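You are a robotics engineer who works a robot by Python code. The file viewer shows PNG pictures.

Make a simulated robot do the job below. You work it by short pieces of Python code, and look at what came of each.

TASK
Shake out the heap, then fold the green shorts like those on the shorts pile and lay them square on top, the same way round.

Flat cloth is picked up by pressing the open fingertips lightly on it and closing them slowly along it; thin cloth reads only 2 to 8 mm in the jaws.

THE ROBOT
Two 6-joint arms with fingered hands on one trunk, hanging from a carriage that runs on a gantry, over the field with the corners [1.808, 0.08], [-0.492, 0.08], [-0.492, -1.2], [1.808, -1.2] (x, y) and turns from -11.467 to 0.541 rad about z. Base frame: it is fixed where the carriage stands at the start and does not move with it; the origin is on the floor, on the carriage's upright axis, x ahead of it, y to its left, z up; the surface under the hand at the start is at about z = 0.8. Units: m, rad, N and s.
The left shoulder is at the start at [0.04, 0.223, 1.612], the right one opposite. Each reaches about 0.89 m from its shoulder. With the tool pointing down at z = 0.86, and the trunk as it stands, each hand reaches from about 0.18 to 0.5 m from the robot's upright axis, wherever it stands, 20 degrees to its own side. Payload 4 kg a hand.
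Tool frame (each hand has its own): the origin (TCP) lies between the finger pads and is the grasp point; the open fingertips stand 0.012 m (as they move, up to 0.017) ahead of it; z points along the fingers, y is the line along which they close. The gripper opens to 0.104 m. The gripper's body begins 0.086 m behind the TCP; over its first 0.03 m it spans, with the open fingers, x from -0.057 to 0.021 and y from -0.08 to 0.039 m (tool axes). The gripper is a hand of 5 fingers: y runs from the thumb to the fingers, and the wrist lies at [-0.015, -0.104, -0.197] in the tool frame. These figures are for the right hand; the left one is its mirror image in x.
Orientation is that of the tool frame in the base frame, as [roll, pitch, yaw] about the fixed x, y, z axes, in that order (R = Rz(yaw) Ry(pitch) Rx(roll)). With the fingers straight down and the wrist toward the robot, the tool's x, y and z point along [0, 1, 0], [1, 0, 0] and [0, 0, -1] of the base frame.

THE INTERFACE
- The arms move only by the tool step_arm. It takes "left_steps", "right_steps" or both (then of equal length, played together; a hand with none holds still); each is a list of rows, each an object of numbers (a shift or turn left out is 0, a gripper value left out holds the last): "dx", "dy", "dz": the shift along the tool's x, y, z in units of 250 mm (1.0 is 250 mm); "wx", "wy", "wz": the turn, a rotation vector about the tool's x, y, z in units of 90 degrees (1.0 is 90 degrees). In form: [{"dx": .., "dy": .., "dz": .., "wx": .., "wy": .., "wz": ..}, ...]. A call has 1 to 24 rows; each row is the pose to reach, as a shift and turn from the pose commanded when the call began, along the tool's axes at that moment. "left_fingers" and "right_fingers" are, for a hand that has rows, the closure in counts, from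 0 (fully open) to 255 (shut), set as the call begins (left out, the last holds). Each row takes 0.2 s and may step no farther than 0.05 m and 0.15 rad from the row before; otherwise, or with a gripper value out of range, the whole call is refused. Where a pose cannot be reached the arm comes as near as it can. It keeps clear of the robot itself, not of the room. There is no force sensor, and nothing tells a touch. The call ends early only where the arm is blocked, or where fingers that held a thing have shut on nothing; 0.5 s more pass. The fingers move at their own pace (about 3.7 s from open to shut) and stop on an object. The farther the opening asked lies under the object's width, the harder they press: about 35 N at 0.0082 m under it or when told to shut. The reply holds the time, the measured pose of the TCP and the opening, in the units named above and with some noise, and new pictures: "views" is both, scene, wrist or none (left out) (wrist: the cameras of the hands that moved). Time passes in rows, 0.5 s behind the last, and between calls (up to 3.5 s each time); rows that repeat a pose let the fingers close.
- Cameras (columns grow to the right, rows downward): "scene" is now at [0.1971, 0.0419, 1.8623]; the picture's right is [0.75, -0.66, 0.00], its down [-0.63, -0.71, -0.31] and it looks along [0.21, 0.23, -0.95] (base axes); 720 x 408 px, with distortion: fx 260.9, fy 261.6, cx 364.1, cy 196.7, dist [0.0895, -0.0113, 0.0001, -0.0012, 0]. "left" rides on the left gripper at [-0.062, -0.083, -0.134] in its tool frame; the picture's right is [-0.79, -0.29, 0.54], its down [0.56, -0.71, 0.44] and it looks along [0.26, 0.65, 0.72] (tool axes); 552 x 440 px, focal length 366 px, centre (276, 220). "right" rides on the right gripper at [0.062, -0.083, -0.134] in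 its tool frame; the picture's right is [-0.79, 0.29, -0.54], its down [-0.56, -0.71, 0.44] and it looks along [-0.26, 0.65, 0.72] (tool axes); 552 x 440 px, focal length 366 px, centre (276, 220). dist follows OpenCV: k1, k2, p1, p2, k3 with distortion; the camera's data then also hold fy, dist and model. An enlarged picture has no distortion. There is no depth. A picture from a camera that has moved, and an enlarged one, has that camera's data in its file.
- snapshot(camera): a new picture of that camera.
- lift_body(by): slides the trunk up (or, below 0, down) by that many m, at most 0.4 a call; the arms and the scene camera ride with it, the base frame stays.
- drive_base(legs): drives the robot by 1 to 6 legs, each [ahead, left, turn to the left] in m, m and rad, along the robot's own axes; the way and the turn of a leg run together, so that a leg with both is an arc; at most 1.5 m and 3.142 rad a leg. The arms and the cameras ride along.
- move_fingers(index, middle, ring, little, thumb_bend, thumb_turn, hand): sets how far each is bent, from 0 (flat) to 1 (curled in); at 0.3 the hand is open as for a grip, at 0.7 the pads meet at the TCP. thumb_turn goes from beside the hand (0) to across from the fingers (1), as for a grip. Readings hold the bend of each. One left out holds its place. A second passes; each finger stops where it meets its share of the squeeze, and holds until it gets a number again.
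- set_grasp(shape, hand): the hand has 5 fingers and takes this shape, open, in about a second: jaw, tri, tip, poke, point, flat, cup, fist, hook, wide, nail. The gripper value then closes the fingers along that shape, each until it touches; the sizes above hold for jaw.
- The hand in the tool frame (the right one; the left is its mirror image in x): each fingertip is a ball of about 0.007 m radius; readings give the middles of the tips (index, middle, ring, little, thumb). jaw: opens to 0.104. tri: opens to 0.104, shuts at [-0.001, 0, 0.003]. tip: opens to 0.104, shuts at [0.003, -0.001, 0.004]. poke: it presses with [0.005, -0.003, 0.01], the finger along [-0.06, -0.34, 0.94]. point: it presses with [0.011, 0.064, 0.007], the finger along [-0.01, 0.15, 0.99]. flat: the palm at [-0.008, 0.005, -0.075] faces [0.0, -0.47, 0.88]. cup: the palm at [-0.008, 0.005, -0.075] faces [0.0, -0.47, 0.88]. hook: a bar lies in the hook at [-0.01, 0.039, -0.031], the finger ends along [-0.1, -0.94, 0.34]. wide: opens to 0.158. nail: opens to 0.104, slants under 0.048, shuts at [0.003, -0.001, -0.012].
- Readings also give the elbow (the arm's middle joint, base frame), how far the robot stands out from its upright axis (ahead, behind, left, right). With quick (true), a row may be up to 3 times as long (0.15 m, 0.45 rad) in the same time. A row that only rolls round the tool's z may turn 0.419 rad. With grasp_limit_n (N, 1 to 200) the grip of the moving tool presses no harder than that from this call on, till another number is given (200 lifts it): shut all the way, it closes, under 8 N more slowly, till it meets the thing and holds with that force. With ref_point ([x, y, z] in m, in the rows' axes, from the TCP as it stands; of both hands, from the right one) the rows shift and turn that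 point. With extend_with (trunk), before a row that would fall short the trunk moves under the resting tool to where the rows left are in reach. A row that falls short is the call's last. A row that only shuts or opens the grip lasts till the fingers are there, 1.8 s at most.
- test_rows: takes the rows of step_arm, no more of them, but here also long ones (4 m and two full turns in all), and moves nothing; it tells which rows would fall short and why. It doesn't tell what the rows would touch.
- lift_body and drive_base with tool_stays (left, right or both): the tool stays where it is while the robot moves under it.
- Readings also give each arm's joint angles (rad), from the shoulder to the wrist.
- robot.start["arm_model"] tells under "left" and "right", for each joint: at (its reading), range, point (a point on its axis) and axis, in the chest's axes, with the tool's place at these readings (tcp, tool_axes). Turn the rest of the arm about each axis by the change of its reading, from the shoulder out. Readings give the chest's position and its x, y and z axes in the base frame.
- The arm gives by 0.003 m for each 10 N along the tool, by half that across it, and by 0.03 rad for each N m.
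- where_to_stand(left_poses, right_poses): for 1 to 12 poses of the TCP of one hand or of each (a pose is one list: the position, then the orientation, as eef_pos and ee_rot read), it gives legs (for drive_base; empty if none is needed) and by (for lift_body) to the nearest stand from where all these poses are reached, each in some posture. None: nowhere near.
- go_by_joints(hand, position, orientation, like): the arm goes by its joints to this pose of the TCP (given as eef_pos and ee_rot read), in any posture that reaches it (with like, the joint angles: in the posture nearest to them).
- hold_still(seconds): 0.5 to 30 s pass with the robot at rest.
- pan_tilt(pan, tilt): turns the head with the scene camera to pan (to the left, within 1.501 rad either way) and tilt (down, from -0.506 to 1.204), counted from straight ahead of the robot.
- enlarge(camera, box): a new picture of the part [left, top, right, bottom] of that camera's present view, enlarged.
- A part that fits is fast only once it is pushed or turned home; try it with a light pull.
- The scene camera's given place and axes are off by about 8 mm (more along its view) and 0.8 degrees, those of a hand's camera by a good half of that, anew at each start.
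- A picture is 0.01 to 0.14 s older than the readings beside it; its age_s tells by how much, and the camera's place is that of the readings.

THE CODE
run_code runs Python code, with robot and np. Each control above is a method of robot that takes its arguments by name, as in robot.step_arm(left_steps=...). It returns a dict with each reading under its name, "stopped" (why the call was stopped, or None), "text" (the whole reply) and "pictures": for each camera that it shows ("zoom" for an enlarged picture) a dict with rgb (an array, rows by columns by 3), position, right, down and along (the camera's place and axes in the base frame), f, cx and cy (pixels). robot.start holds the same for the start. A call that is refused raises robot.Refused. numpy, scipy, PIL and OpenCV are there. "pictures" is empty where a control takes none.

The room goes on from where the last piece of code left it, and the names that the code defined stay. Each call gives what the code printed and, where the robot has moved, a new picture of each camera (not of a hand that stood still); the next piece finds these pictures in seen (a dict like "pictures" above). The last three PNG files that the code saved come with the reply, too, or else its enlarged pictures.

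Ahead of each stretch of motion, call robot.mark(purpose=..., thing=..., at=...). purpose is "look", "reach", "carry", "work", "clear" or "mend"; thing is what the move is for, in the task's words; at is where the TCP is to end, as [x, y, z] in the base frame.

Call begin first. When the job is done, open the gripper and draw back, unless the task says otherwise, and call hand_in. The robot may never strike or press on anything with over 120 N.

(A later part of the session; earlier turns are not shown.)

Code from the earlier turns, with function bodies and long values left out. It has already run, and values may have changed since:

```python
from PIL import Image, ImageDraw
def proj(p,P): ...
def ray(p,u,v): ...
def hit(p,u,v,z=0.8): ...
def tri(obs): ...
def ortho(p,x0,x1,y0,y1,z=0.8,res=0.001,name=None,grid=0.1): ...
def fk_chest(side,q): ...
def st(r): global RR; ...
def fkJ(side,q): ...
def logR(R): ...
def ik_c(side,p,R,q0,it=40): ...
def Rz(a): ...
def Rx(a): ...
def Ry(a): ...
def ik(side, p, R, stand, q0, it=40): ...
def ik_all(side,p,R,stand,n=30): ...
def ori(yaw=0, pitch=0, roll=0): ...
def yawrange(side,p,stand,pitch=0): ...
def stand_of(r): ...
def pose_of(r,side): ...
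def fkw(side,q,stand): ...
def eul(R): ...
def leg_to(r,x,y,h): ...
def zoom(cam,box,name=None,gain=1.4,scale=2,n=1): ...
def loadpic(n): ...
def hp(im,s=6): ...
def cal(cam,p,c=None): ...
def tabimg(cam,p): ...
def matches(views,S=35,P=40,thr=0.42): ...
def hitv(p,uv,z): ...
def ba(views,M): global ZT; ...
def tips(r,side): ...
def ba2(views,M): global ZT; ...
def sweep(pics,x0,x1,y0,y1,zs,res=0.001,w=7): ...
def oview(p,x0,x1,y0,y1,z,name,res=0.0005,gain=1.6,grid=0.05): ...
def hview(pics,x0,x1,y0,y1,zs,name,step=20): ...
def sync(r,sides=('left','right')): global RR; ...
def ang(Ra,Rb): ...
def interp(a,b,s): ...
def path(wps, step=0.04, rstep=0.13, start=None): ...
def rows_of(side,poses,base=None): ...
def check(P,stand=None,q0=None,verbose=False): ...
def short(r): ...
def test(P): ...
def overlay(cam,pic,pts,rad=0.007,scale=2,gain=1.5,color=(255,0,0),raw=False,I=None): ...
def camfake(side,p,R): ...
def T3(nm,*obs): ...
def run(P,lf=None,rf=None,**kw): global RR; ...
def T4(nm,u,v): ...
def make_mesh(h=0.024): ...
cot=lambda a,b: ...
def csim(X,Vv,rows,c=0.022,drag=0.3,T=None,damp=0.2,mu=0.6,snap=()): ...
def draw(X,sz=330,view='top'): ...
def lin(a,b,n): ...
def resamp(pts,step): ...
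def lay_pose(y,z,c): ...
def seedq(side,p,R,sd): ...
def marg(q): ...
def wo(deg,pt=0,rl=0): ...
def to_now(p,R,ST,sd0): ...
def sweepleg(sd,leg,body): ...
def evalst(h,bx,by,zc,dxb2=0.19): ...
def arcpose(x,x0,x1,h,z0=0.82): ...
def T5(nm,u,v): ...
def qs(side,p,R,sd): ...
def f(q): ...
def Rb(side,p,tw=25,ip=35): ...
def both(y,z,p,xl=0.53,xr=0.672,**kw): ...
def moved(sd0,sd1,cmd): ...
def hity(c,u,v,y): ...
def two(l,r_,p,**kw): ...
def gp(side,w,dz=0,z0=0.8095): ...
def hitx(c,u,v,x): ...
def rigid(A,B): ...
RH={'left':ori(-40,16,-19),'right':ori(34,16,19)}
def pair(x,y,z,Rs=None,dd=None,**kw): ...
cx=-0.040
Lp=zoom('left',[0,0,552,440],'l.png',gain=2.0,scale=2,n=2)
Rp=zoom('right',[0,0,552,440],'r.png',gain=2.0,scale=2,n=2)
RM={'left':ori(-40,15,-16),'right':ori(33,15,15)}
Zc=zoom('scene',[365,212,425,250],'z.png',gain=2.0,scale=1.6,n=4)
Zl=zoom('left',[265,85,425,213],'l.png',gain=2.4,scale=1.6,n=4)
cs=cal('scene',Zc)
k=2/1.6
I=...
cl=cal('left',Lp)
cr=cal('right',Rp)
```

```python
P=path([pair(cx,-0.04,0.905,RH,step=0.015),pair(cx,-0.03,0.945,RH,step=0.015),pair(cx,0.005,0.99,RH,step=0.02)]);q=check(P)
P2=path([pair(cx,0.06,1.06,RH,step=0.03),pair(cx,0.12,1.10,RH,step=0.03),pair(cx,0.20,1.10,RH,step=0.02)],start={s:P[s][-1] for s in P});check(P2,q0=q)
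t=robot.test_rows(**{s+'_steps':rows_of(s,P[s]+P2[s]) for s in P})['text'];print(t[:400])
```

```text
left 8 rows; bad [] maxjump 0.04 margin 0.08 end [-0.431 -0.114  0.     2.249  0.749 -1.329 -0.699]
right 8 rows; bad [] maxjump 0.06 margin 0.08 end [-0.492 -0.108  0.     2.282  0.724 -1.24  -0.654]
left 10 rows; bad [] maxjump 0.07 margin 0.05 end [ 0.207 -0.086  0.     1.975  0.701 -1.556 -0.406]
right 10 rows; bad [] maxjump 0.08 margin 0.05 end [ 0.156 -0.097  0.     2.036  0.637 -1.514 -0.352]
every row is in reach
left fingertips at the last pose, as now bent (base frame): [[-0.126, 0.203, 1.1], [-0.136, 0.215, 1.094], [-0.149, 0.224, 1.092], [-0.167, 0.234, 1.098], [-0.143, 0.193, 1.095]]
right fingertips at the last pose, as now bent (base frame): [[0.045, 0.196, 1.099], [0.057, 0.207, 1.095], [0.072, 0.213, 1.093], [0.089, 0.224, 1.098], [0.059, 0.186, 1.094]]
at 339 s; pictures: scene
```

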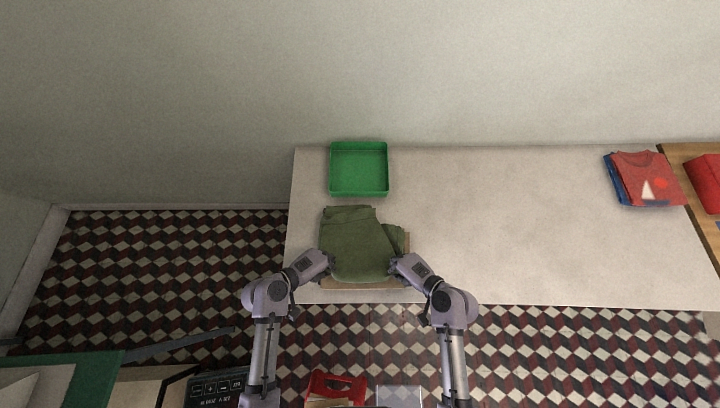

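```python
robot.mark(purpose='mend',thing='green shorts, lower hem tucked under',at=[0.054,0.197,1.10])
r=run(path([pair(cx,-0.04,0.905,RH,step=0.015),pair(cx,-0.03,0.945,RH,step=0.015)]))
Zc=zoom('scene',[305,205,425,285],'z.png',gain=2.0,scale=1.6,n=3)
Zl=zoom('left',[120,300,340,440],'l.png',gain=3.0,scale=1.6,n=4)
Zr=zoom('right',[200,300,420,440],'r.png',gain=2.8,scale=1.6,n=4)
```

```text
t 340.6 stopped None | L [-0.1346, -0.0253, 0.9459] 0.0 | R [0.0526, -0.0331, 0.9456] 0.0 | chest [-0.0468, -0.2973, 1.4598]
at 341 s; pictures: scene, right, left, z.png, l.png, r.png
```

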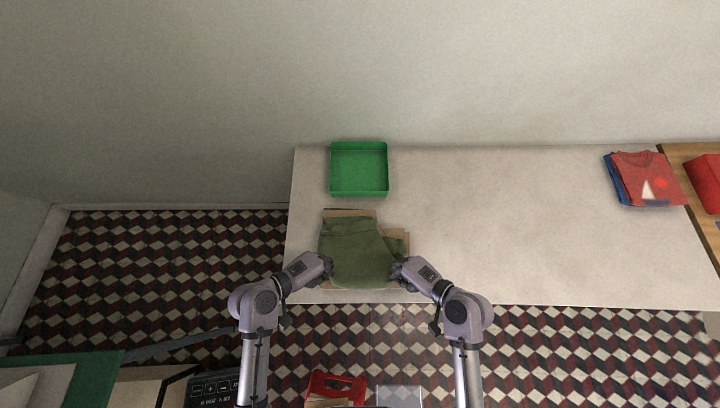

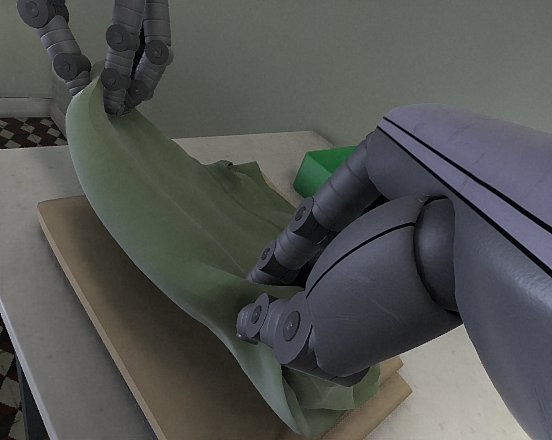

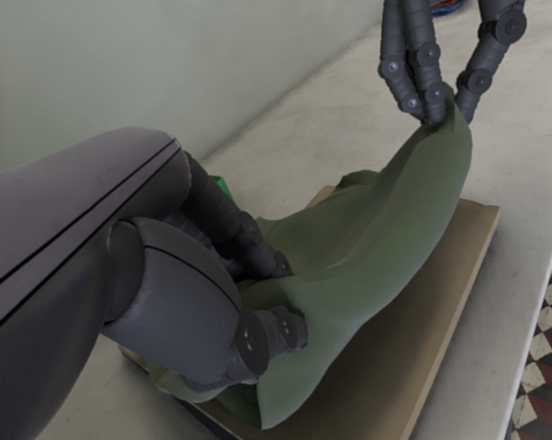

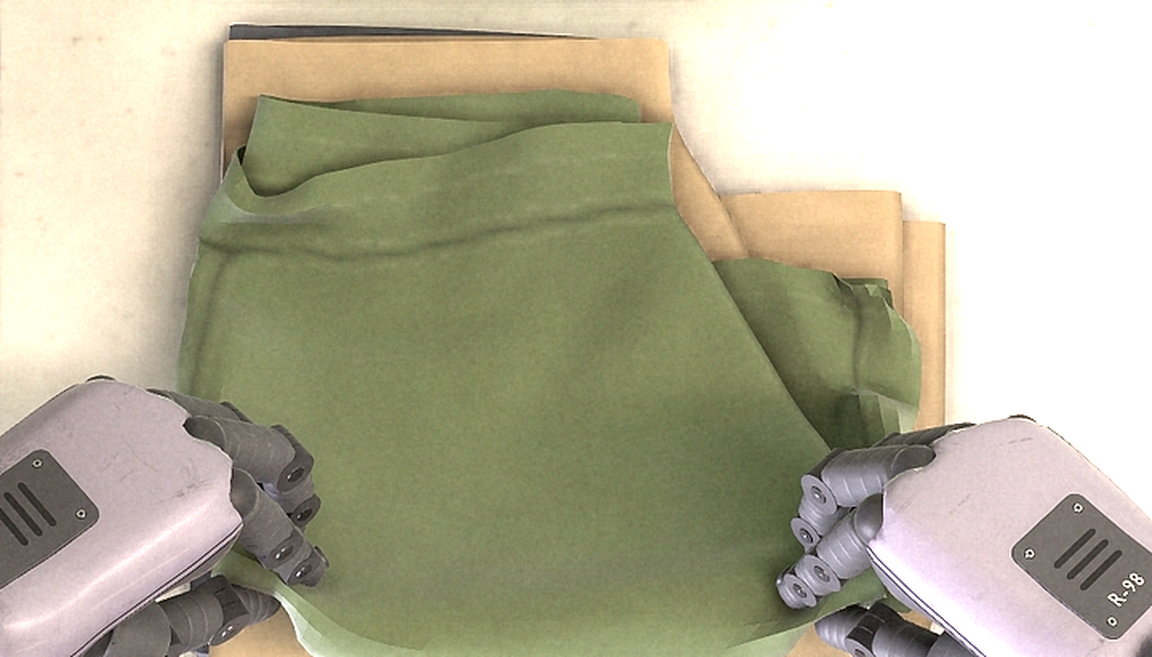

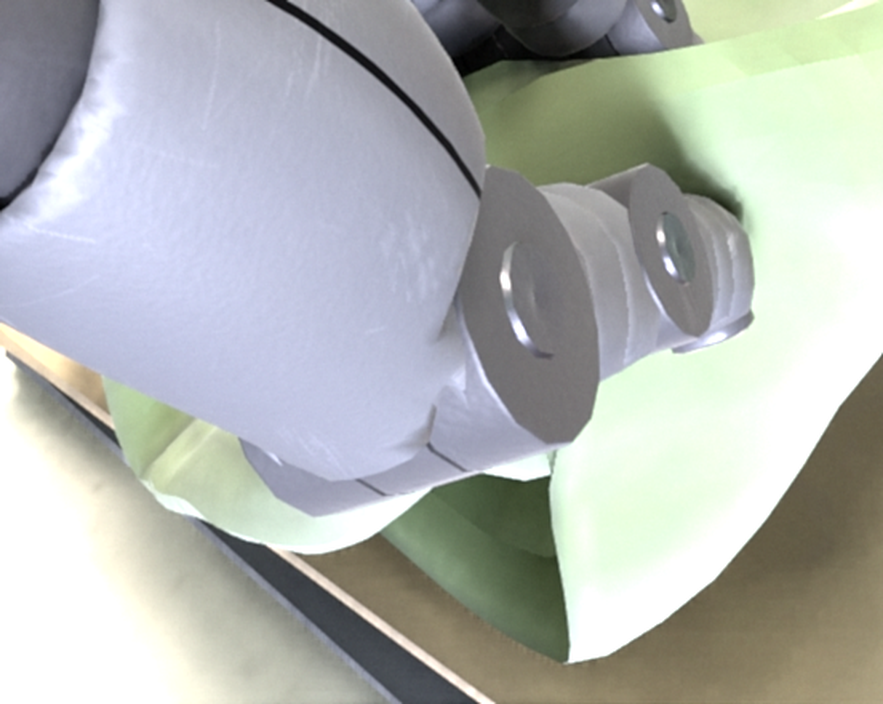

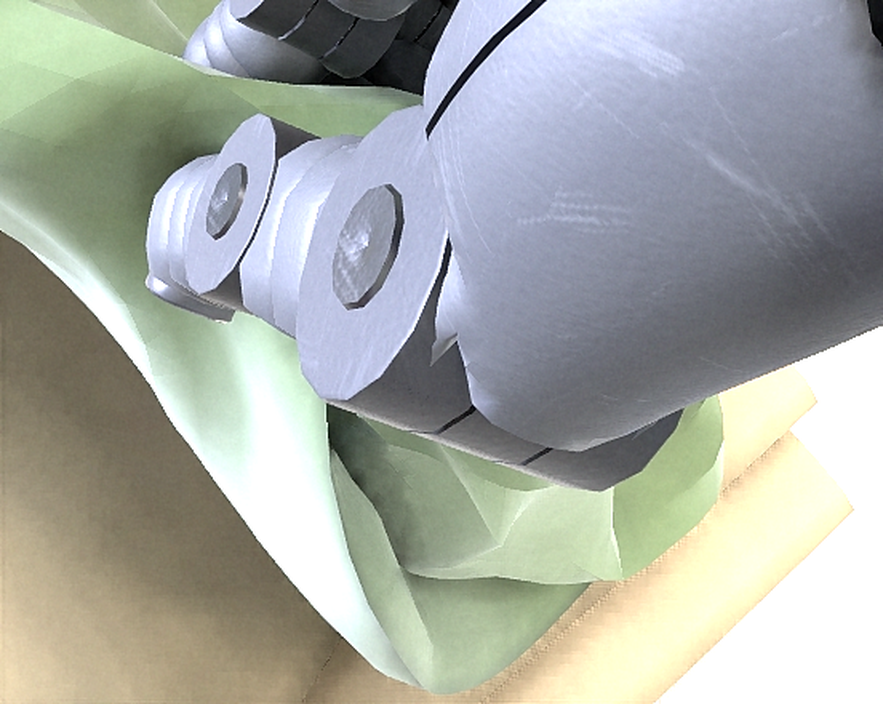

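```python
P=path([pair(cx,0.02,1.005,RH,step=0.03),pair(cx,0.095,1.09,RH,step=0.03),pair(cx,0.17,1.098,RH,step=0.02),pair(cx,0.188,1.085,RH,n=2),pair(cx,0.192,1.062,RH,n=2),pair(cx,0.212,1.06,RH,n=2)]);check(P)
print(robot.test_rows(**{s+'_steps':rows_of(s,P[s]) for s in P})['text'][:60])
r=run(P)
```

```text
left 17 rows; bad [] maxjump 0.08 margin 0.05 end [ 0.203 -0.074  0.     1.849  0.719 -1.454 -0.488]
right 17 rows; bad [] maxjump 0.08 margin 0.05 end [ 0.149 -0.081  0.     1.912  0.659 -1.406 -0.427]
every row is in reach
left fingertips at the last pose, as n
t 344.7 stopped None | L [-0.1343, 0.2161, 1.0608] 0.0 | R [0.0529, 0.2091, 1.0606] 0.0 | chest [-0.0466, -0.2974, 1.4598]
at 345 s; pictures: scene, right, left
```

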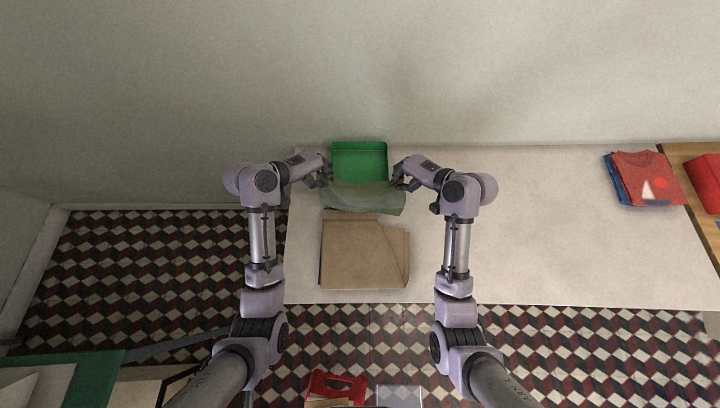

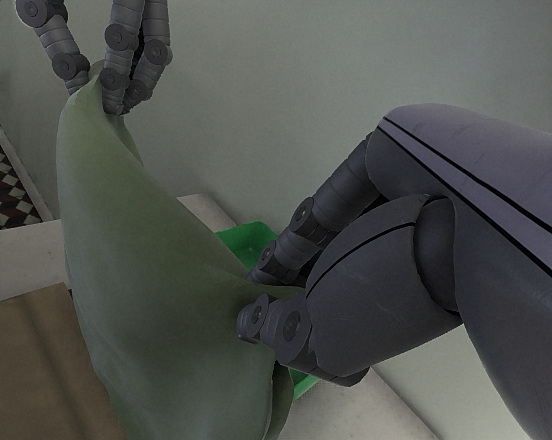

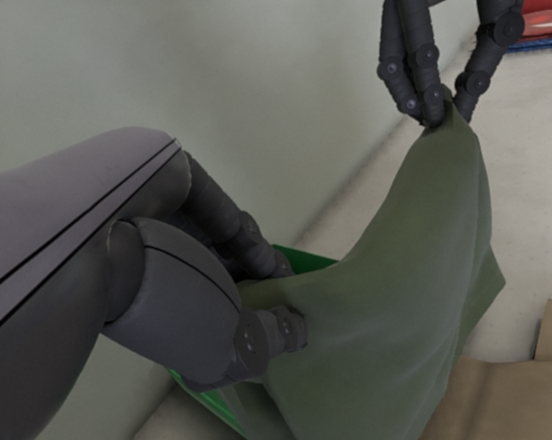

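```python
Zp=zoom('scene',[310,162,430,230],'z.png',gain=1.9,scale=2,n=2)
Lp=zoom('left',[0,0,552,440],'l.png',gain=2.0,scale=2,n=2)
Rp=zoom('right',[0,0,552,440],'r.png',gain=2.0,scale=2,n=2)
```

```text
at 347 s; pictures: z.png, l.png, r.png
```

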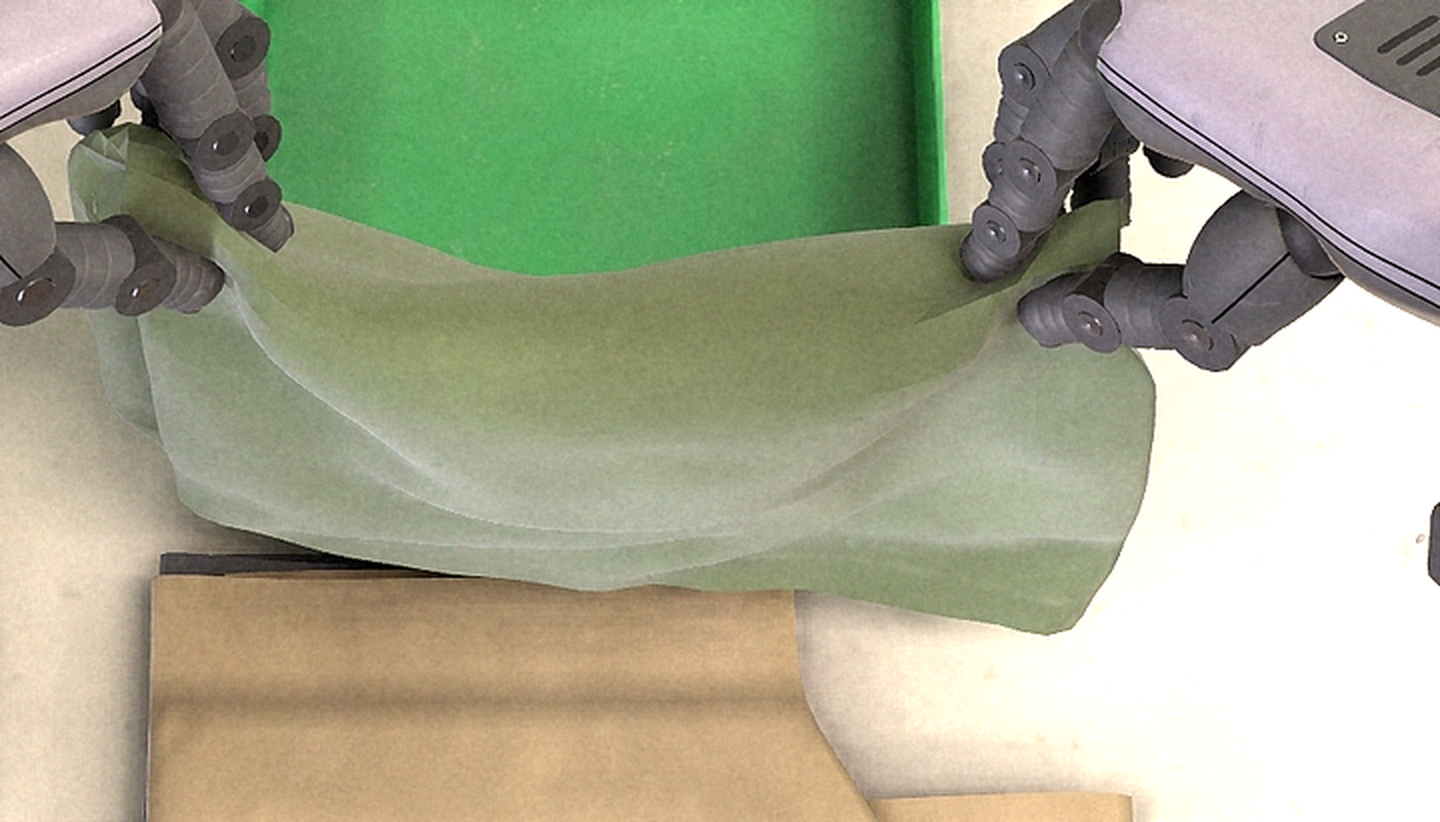

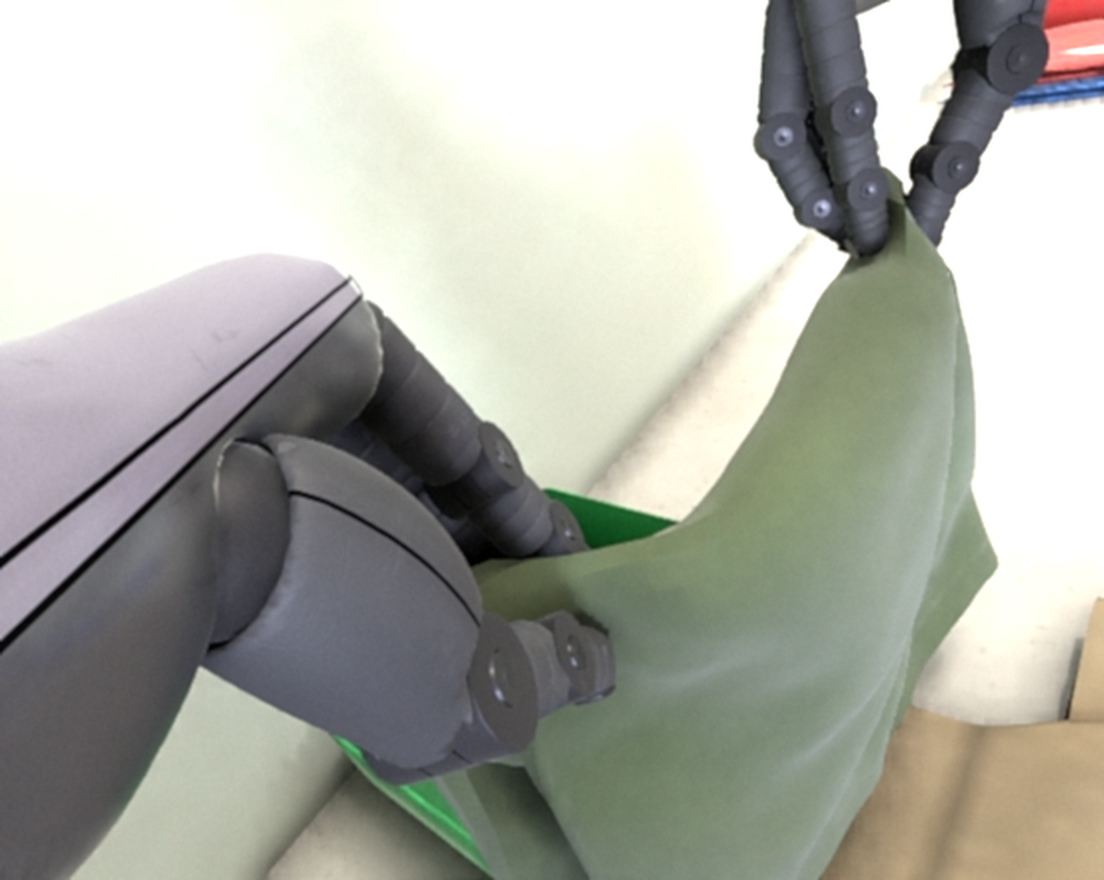

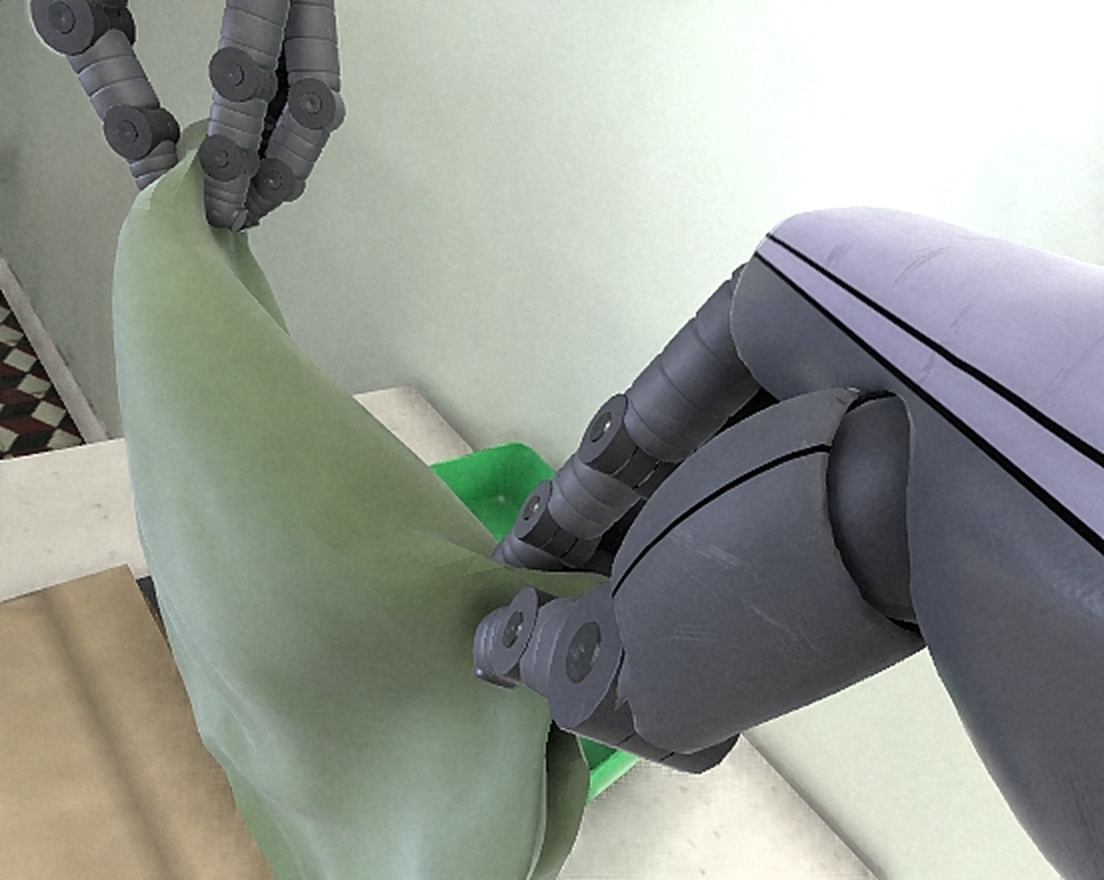

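```python
cs=cal('scene',Zp);cl=cal('left',Lp);cr=cal('right',Rp)
T3('crest',(cs,595,590),(cr,205,745),(cl,882,775))
T3('dip',(cs,655,583),(cr,230,775))
T3('corner',(cs,1075,628),(cl,997,567))
# silhouette intersection: scene hem pixels against right/left silhouettes
def cross_sil(cs_,uv,c2,poly):
    zs=np.arange(0.82,0.93,0.001);poly=np.array(poly,float)/2;best=[]
    for z in zs:
        X=hit(cs_,uv[0]/2,uv[1]/2,z);p=proj(c2,X)
        dd=min(np.linalg.norm(p-(a+(b-a)*np.clip((p-a)@(b-a)/((b-a)@(b-a)),0,1))) for a,b in zip(poly[:-1],poly[1:]))
        best.append((dd,X))
    dd,X=min(best,key=lambda t:t[0]);return round(dd,1),X.round(3)
silR=[(135,500),(150,570),(162,620),(180,680),(205,745),(230,775),(240,812),(275,880)]
silL=[(997,567),(950,630),(915,690),(890,740),(882,775),(850,830),(825,880)]
for uv in [(200,515),(300,543),(400,565),(500,578),(700,587),(790,590),(930,615)]:
    print(uv,cross_sil(cs,uv,cr,silR),cross_sil(cs,uv,cl,silL))
```

```text
crest [-0.048  0.189  0.859] [[2.1, -0.5], [-1.5, -0.0], [-1.2, 0.3]]
dip [-0.031  0.193  0.855] [[-0.1, -1.7], [-1.1, 0.8]]
corner [0.092 0.179 0.845] [[-0.2, 2.1], [-1.3, -0.7]]
(200, 515) (np.float64(0.0), array([-0.161,  0.203,  0.883])) (np.float64(63.6), array([-0.154,  0.187,  0.93 ]))
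(300, 543) (np.float64(0.0), array([-0.134,  0.2  ,  0.868])) (np.float64(15.2), array([-0.127,  0.179,  0.93 ]))
(400, 565) (np.float64(0.1), array([-0.106,  0.197,  0.857])) (np.float64(0.0), array([-0.101,  0.176,  0.922]))
(500, 578) (np.float64(0.0), array([-0.076,  0.193,  0.857])) (np.float64(0.0), array([-0.075,  0.182,  0.891]))
(700, 587) (np.float64(0.0), array([-0.018,  0.192,  0.849])) (np.float64(0.0), array([-0.018,  0.19 ,  0.856]))
(790, 590) (np.float64(0.1), array([0.009, 0.196, 0.835])) (np.float64(0.5), array([0.005, 0.176, 0.899]))
(930, 615) (np.float64(27.2), array([0.041, 0.159, 0.93 ])) (np.float64(0.0), array([0.046, 0.173, 0.882]))
at 347 s; pictures: none, as the robot has not moved
```

```python
robot.mark(purpose='carry',thing='folded green shorts, onto the shorts pile',at=[0.056,-0.035,0.848])
P=path([pair(cx,0.21,1.032,RH,n=2),pair(cx,0.128,1.014,RH,step=0.014),pair(cx,0.098,0.998,RH,step=0.017)]);check(P)
r=run(P)
```

```text
left 10 rows; bad [] maxjump 0.05 margin 0.10 end [-0.153 -0.09   0.     2.054  0.735 -1.364 -0.614]
right 10 rows; bad [] maxjump 0.05 margin 0.10 end [-0.21  -0.093  0.     2.1    0.692 -1.294 -0.562]
t 349.5 stopped None | L [-0.1345, 0.1025, 0.9992] 0.0 | R [0.0531, 0.096, 0.9985] 0.0 | chest [-0.0467, -0.2971, 1.4598]
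at 350 s; pictures: scene, right, left
```

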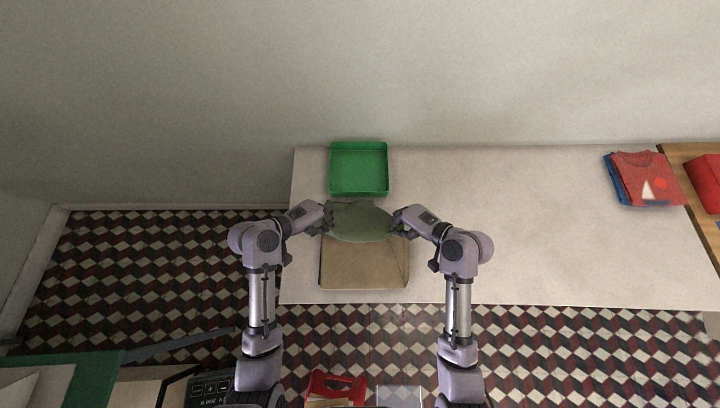

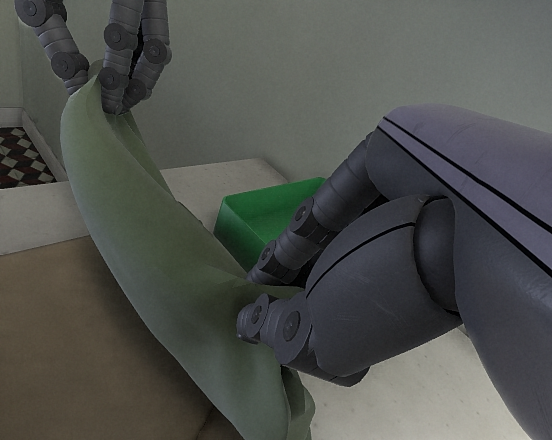

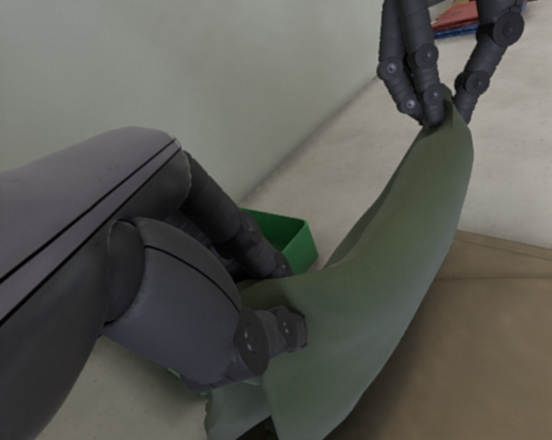

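```python
Zp=zoom('scene',[305,180,430,265],'z.png',gain=1.9,scale=2,n=2)
Lp=zoom('left',[0,0,552,440],'l.png',gain=2.4,scale=2,n=2)
Rp=zoom('right',[0,0,552,440],'r.png',gain=2.4,scale=2,n=2)
```

```text
at 350 s; pictures: z.png, l.png, r.png
```

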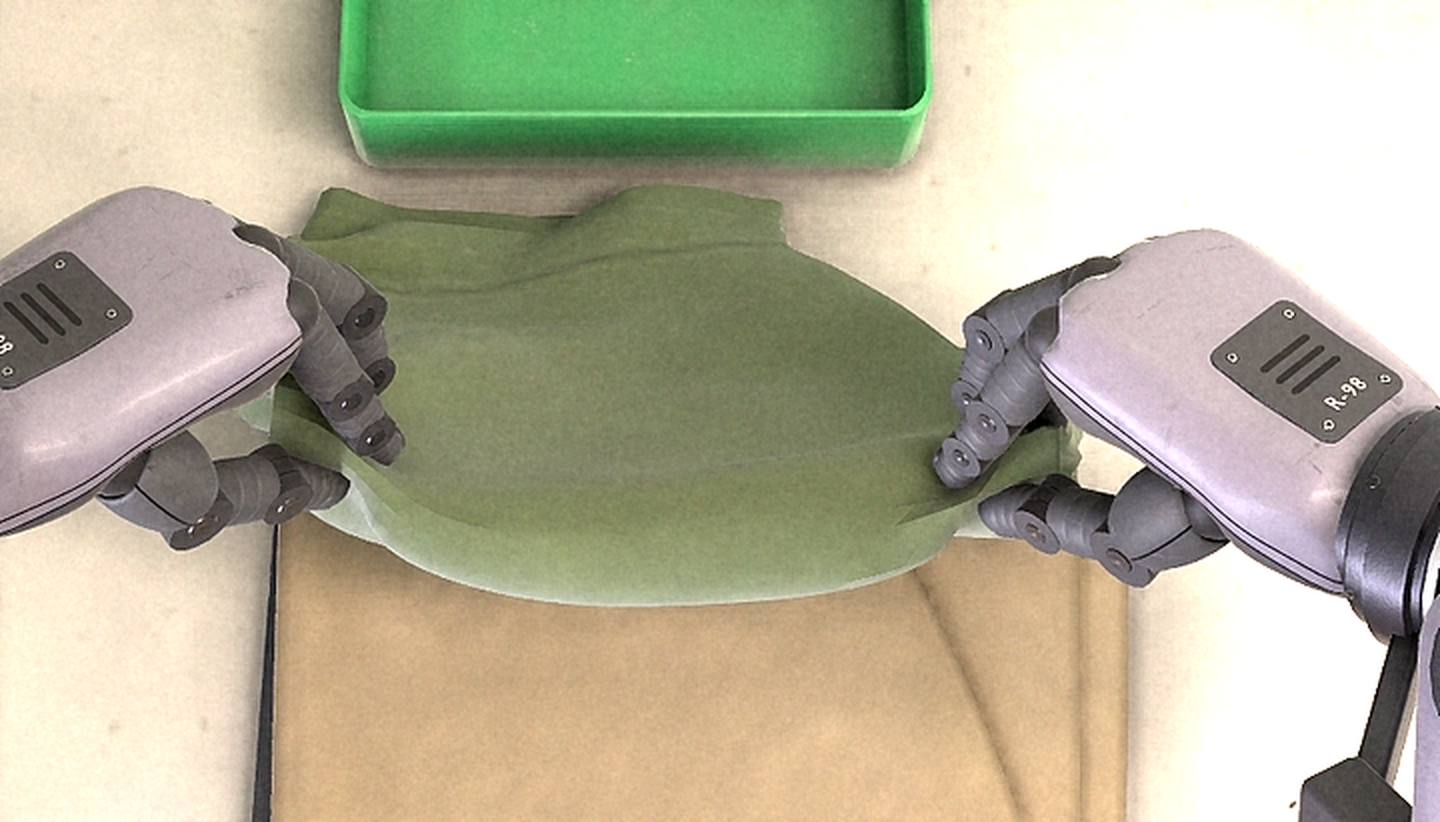

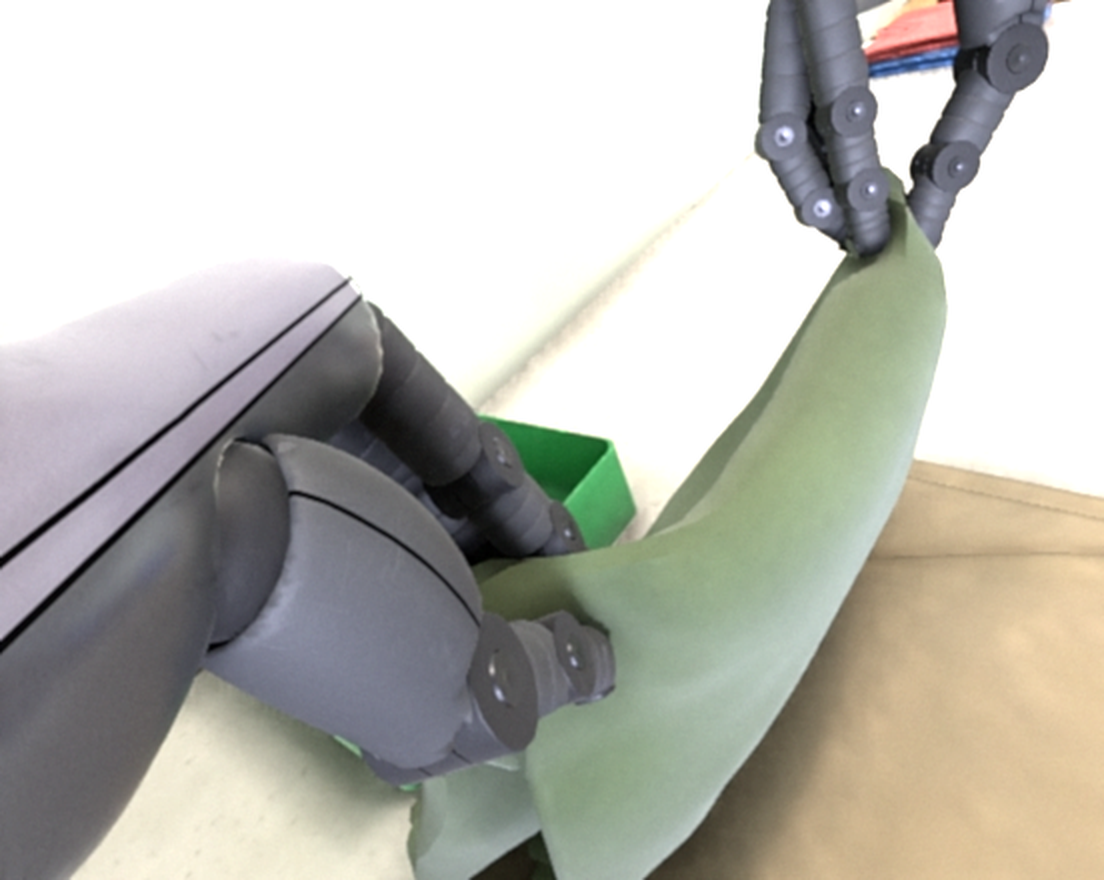

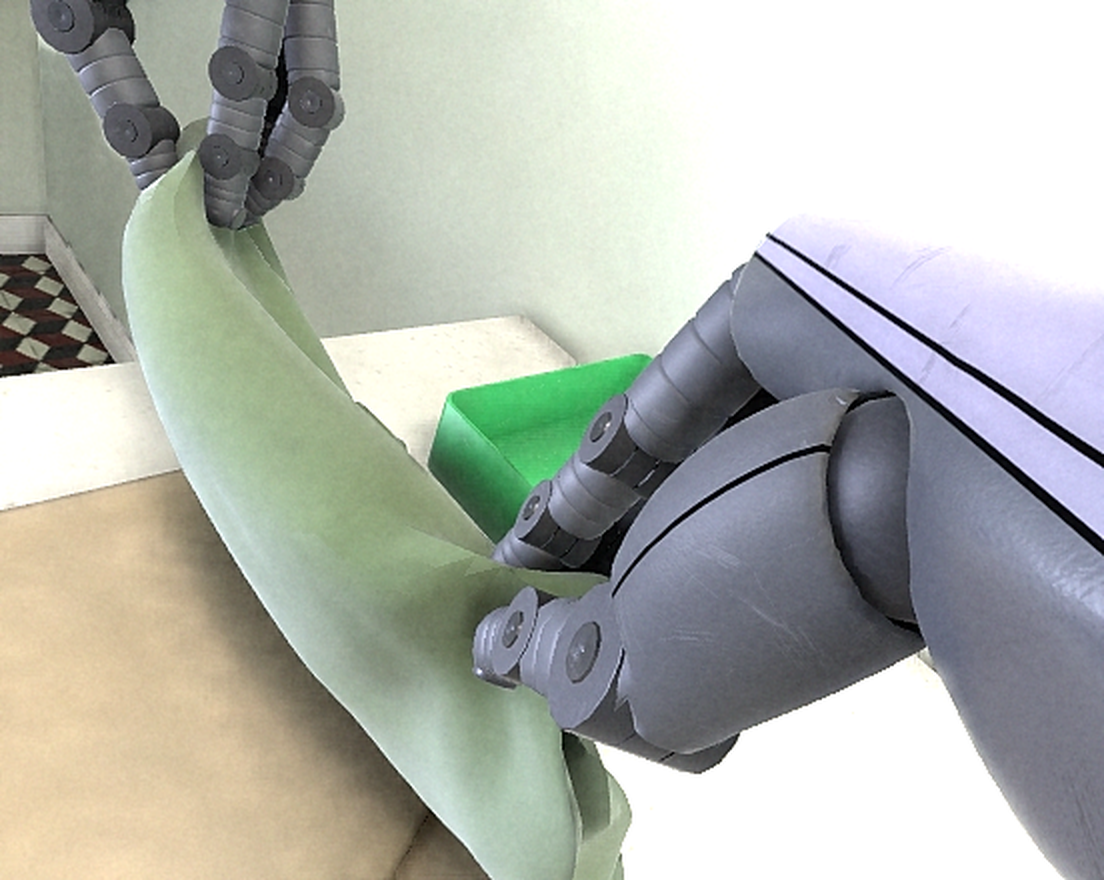

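```python
P=path([pair(cx,0.056,0.966,RH,step=0.018)]);r=run(P)
Zp=zoom('scene',[305,185,430,275],'z.png',gain=1.9,scale=1.6,n=3)
Zl=zoom('left',[140,330,320,440],'l.png',gain=3.4,scale=1.6,n=4)
Zr=zoom('right',[220,330,400,440],'r.png',gain=2.8,scale=1.6,n=4)
```

```text
t 350.8 stopped None | L [-0.1346, 0.0609, 0.9673] 0.0 | R [0.0526, 0.0539, 0.9661] 0.0 | chest [-0.0467, -0.297, 1.4598]
at 351 s; pictures: scene, right, left, z.png, l.png, r.png
```

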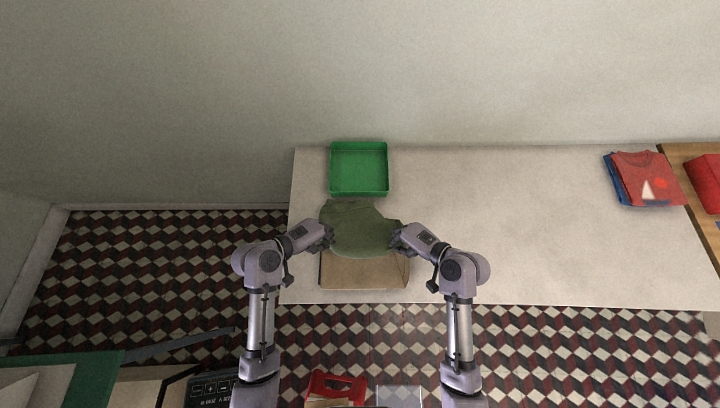

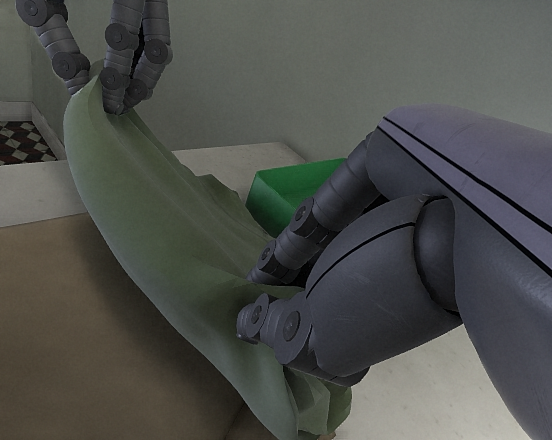

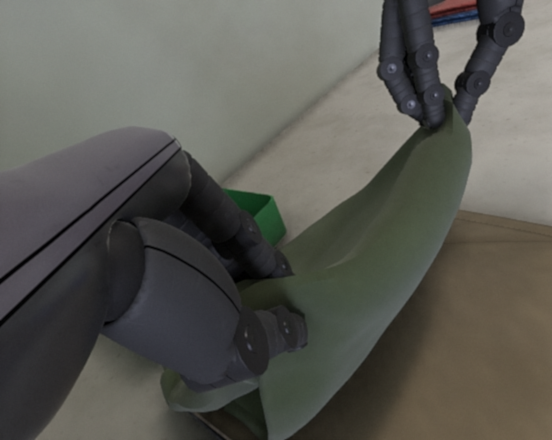

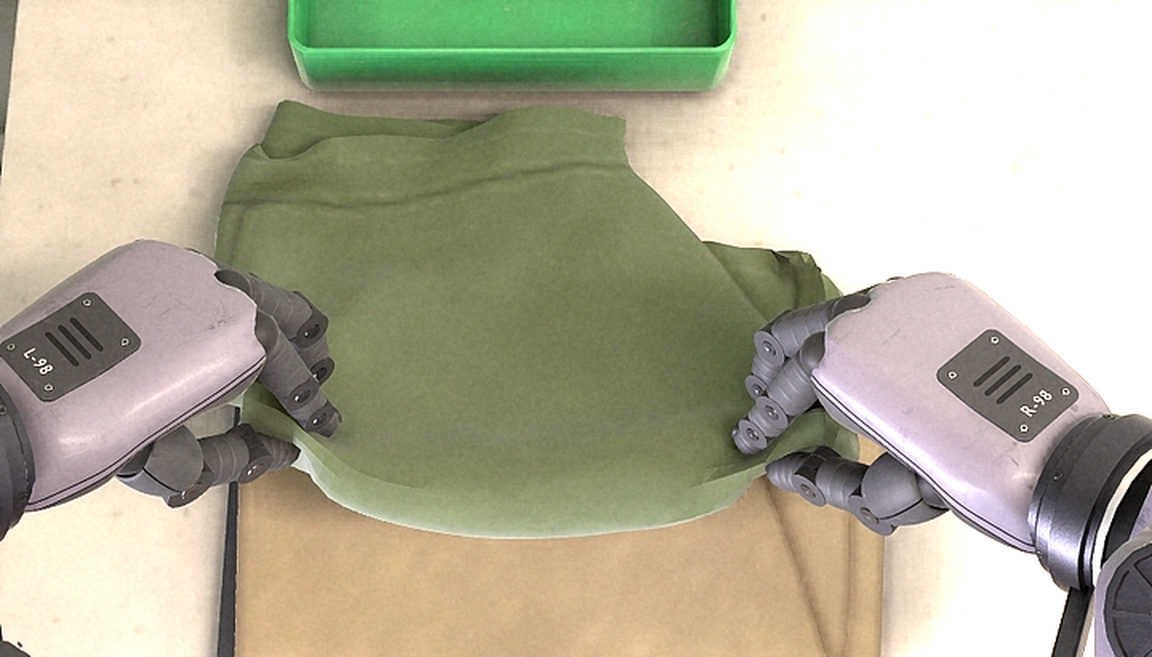

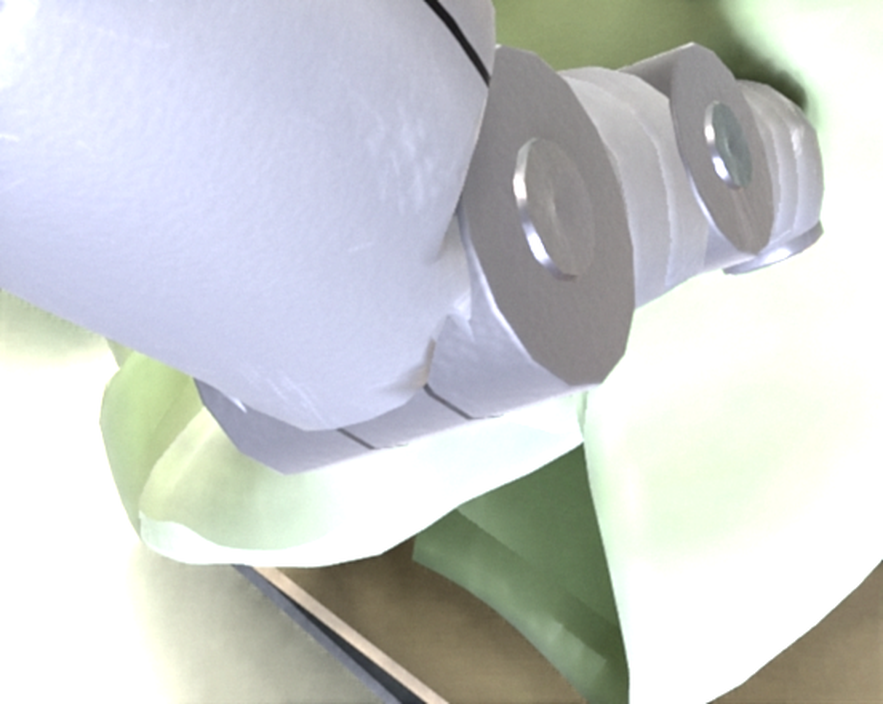

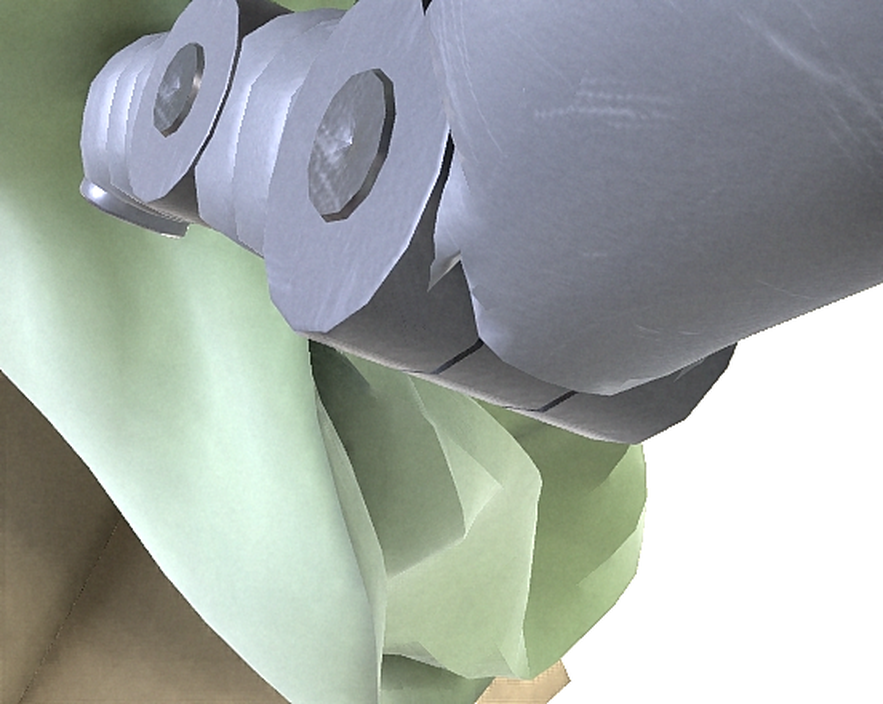

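```python
cx=-0.036;d=np.array([0.0937,-0.0045])
P=path([pair(cx,-0.008,0.897,RM,step=0.02),pair(cx,-0.024,0.868,RM,step=0.017)]);check(P);print(robot.test_rows(**{s+'_steps':rows_of(s,P[s]) for s in P})['text'][:60])
r=run(P)
Zp=zoom('scene',[300,185,430,300],None,n=3)
oview(cal('scene',Zp),-0.25,0.2,-0.13,0.28,0.835,'o.png',res=0.0005,gain=1.9)
Zc=zoom('scene',[365,212,425,250],'z.png',gain=2.0,scale=1.6,n=4)
Zl=zoom('left',[255,75,415,203],'l.png',gain=2.4,scale=1.6,n=4)
```

```text
left 7 rows; bad [] maxjump 0.04 margin 0.07 end [-0.468 -0.105  0.     1.906  0.824 -1.035 -0.997]
right 7 rows; bad [] maxjump 0.05 margin 0.08 end [-0.539 -0.086  0.     1.946  0.82  -0.914 -0.947]
every row is in reach
left fingertips at the last pose, as n
t 353.1 stopped None | L [-0.1308, -0.0179, 0.8694] 0.0 | R [0.0569, -0.0266, 0.8682] 0.0 | chest [-0.0468, -0.2969, 1.4599]
at 353 s; pictures: scene, right, left, o.png, z.png, l.png
```

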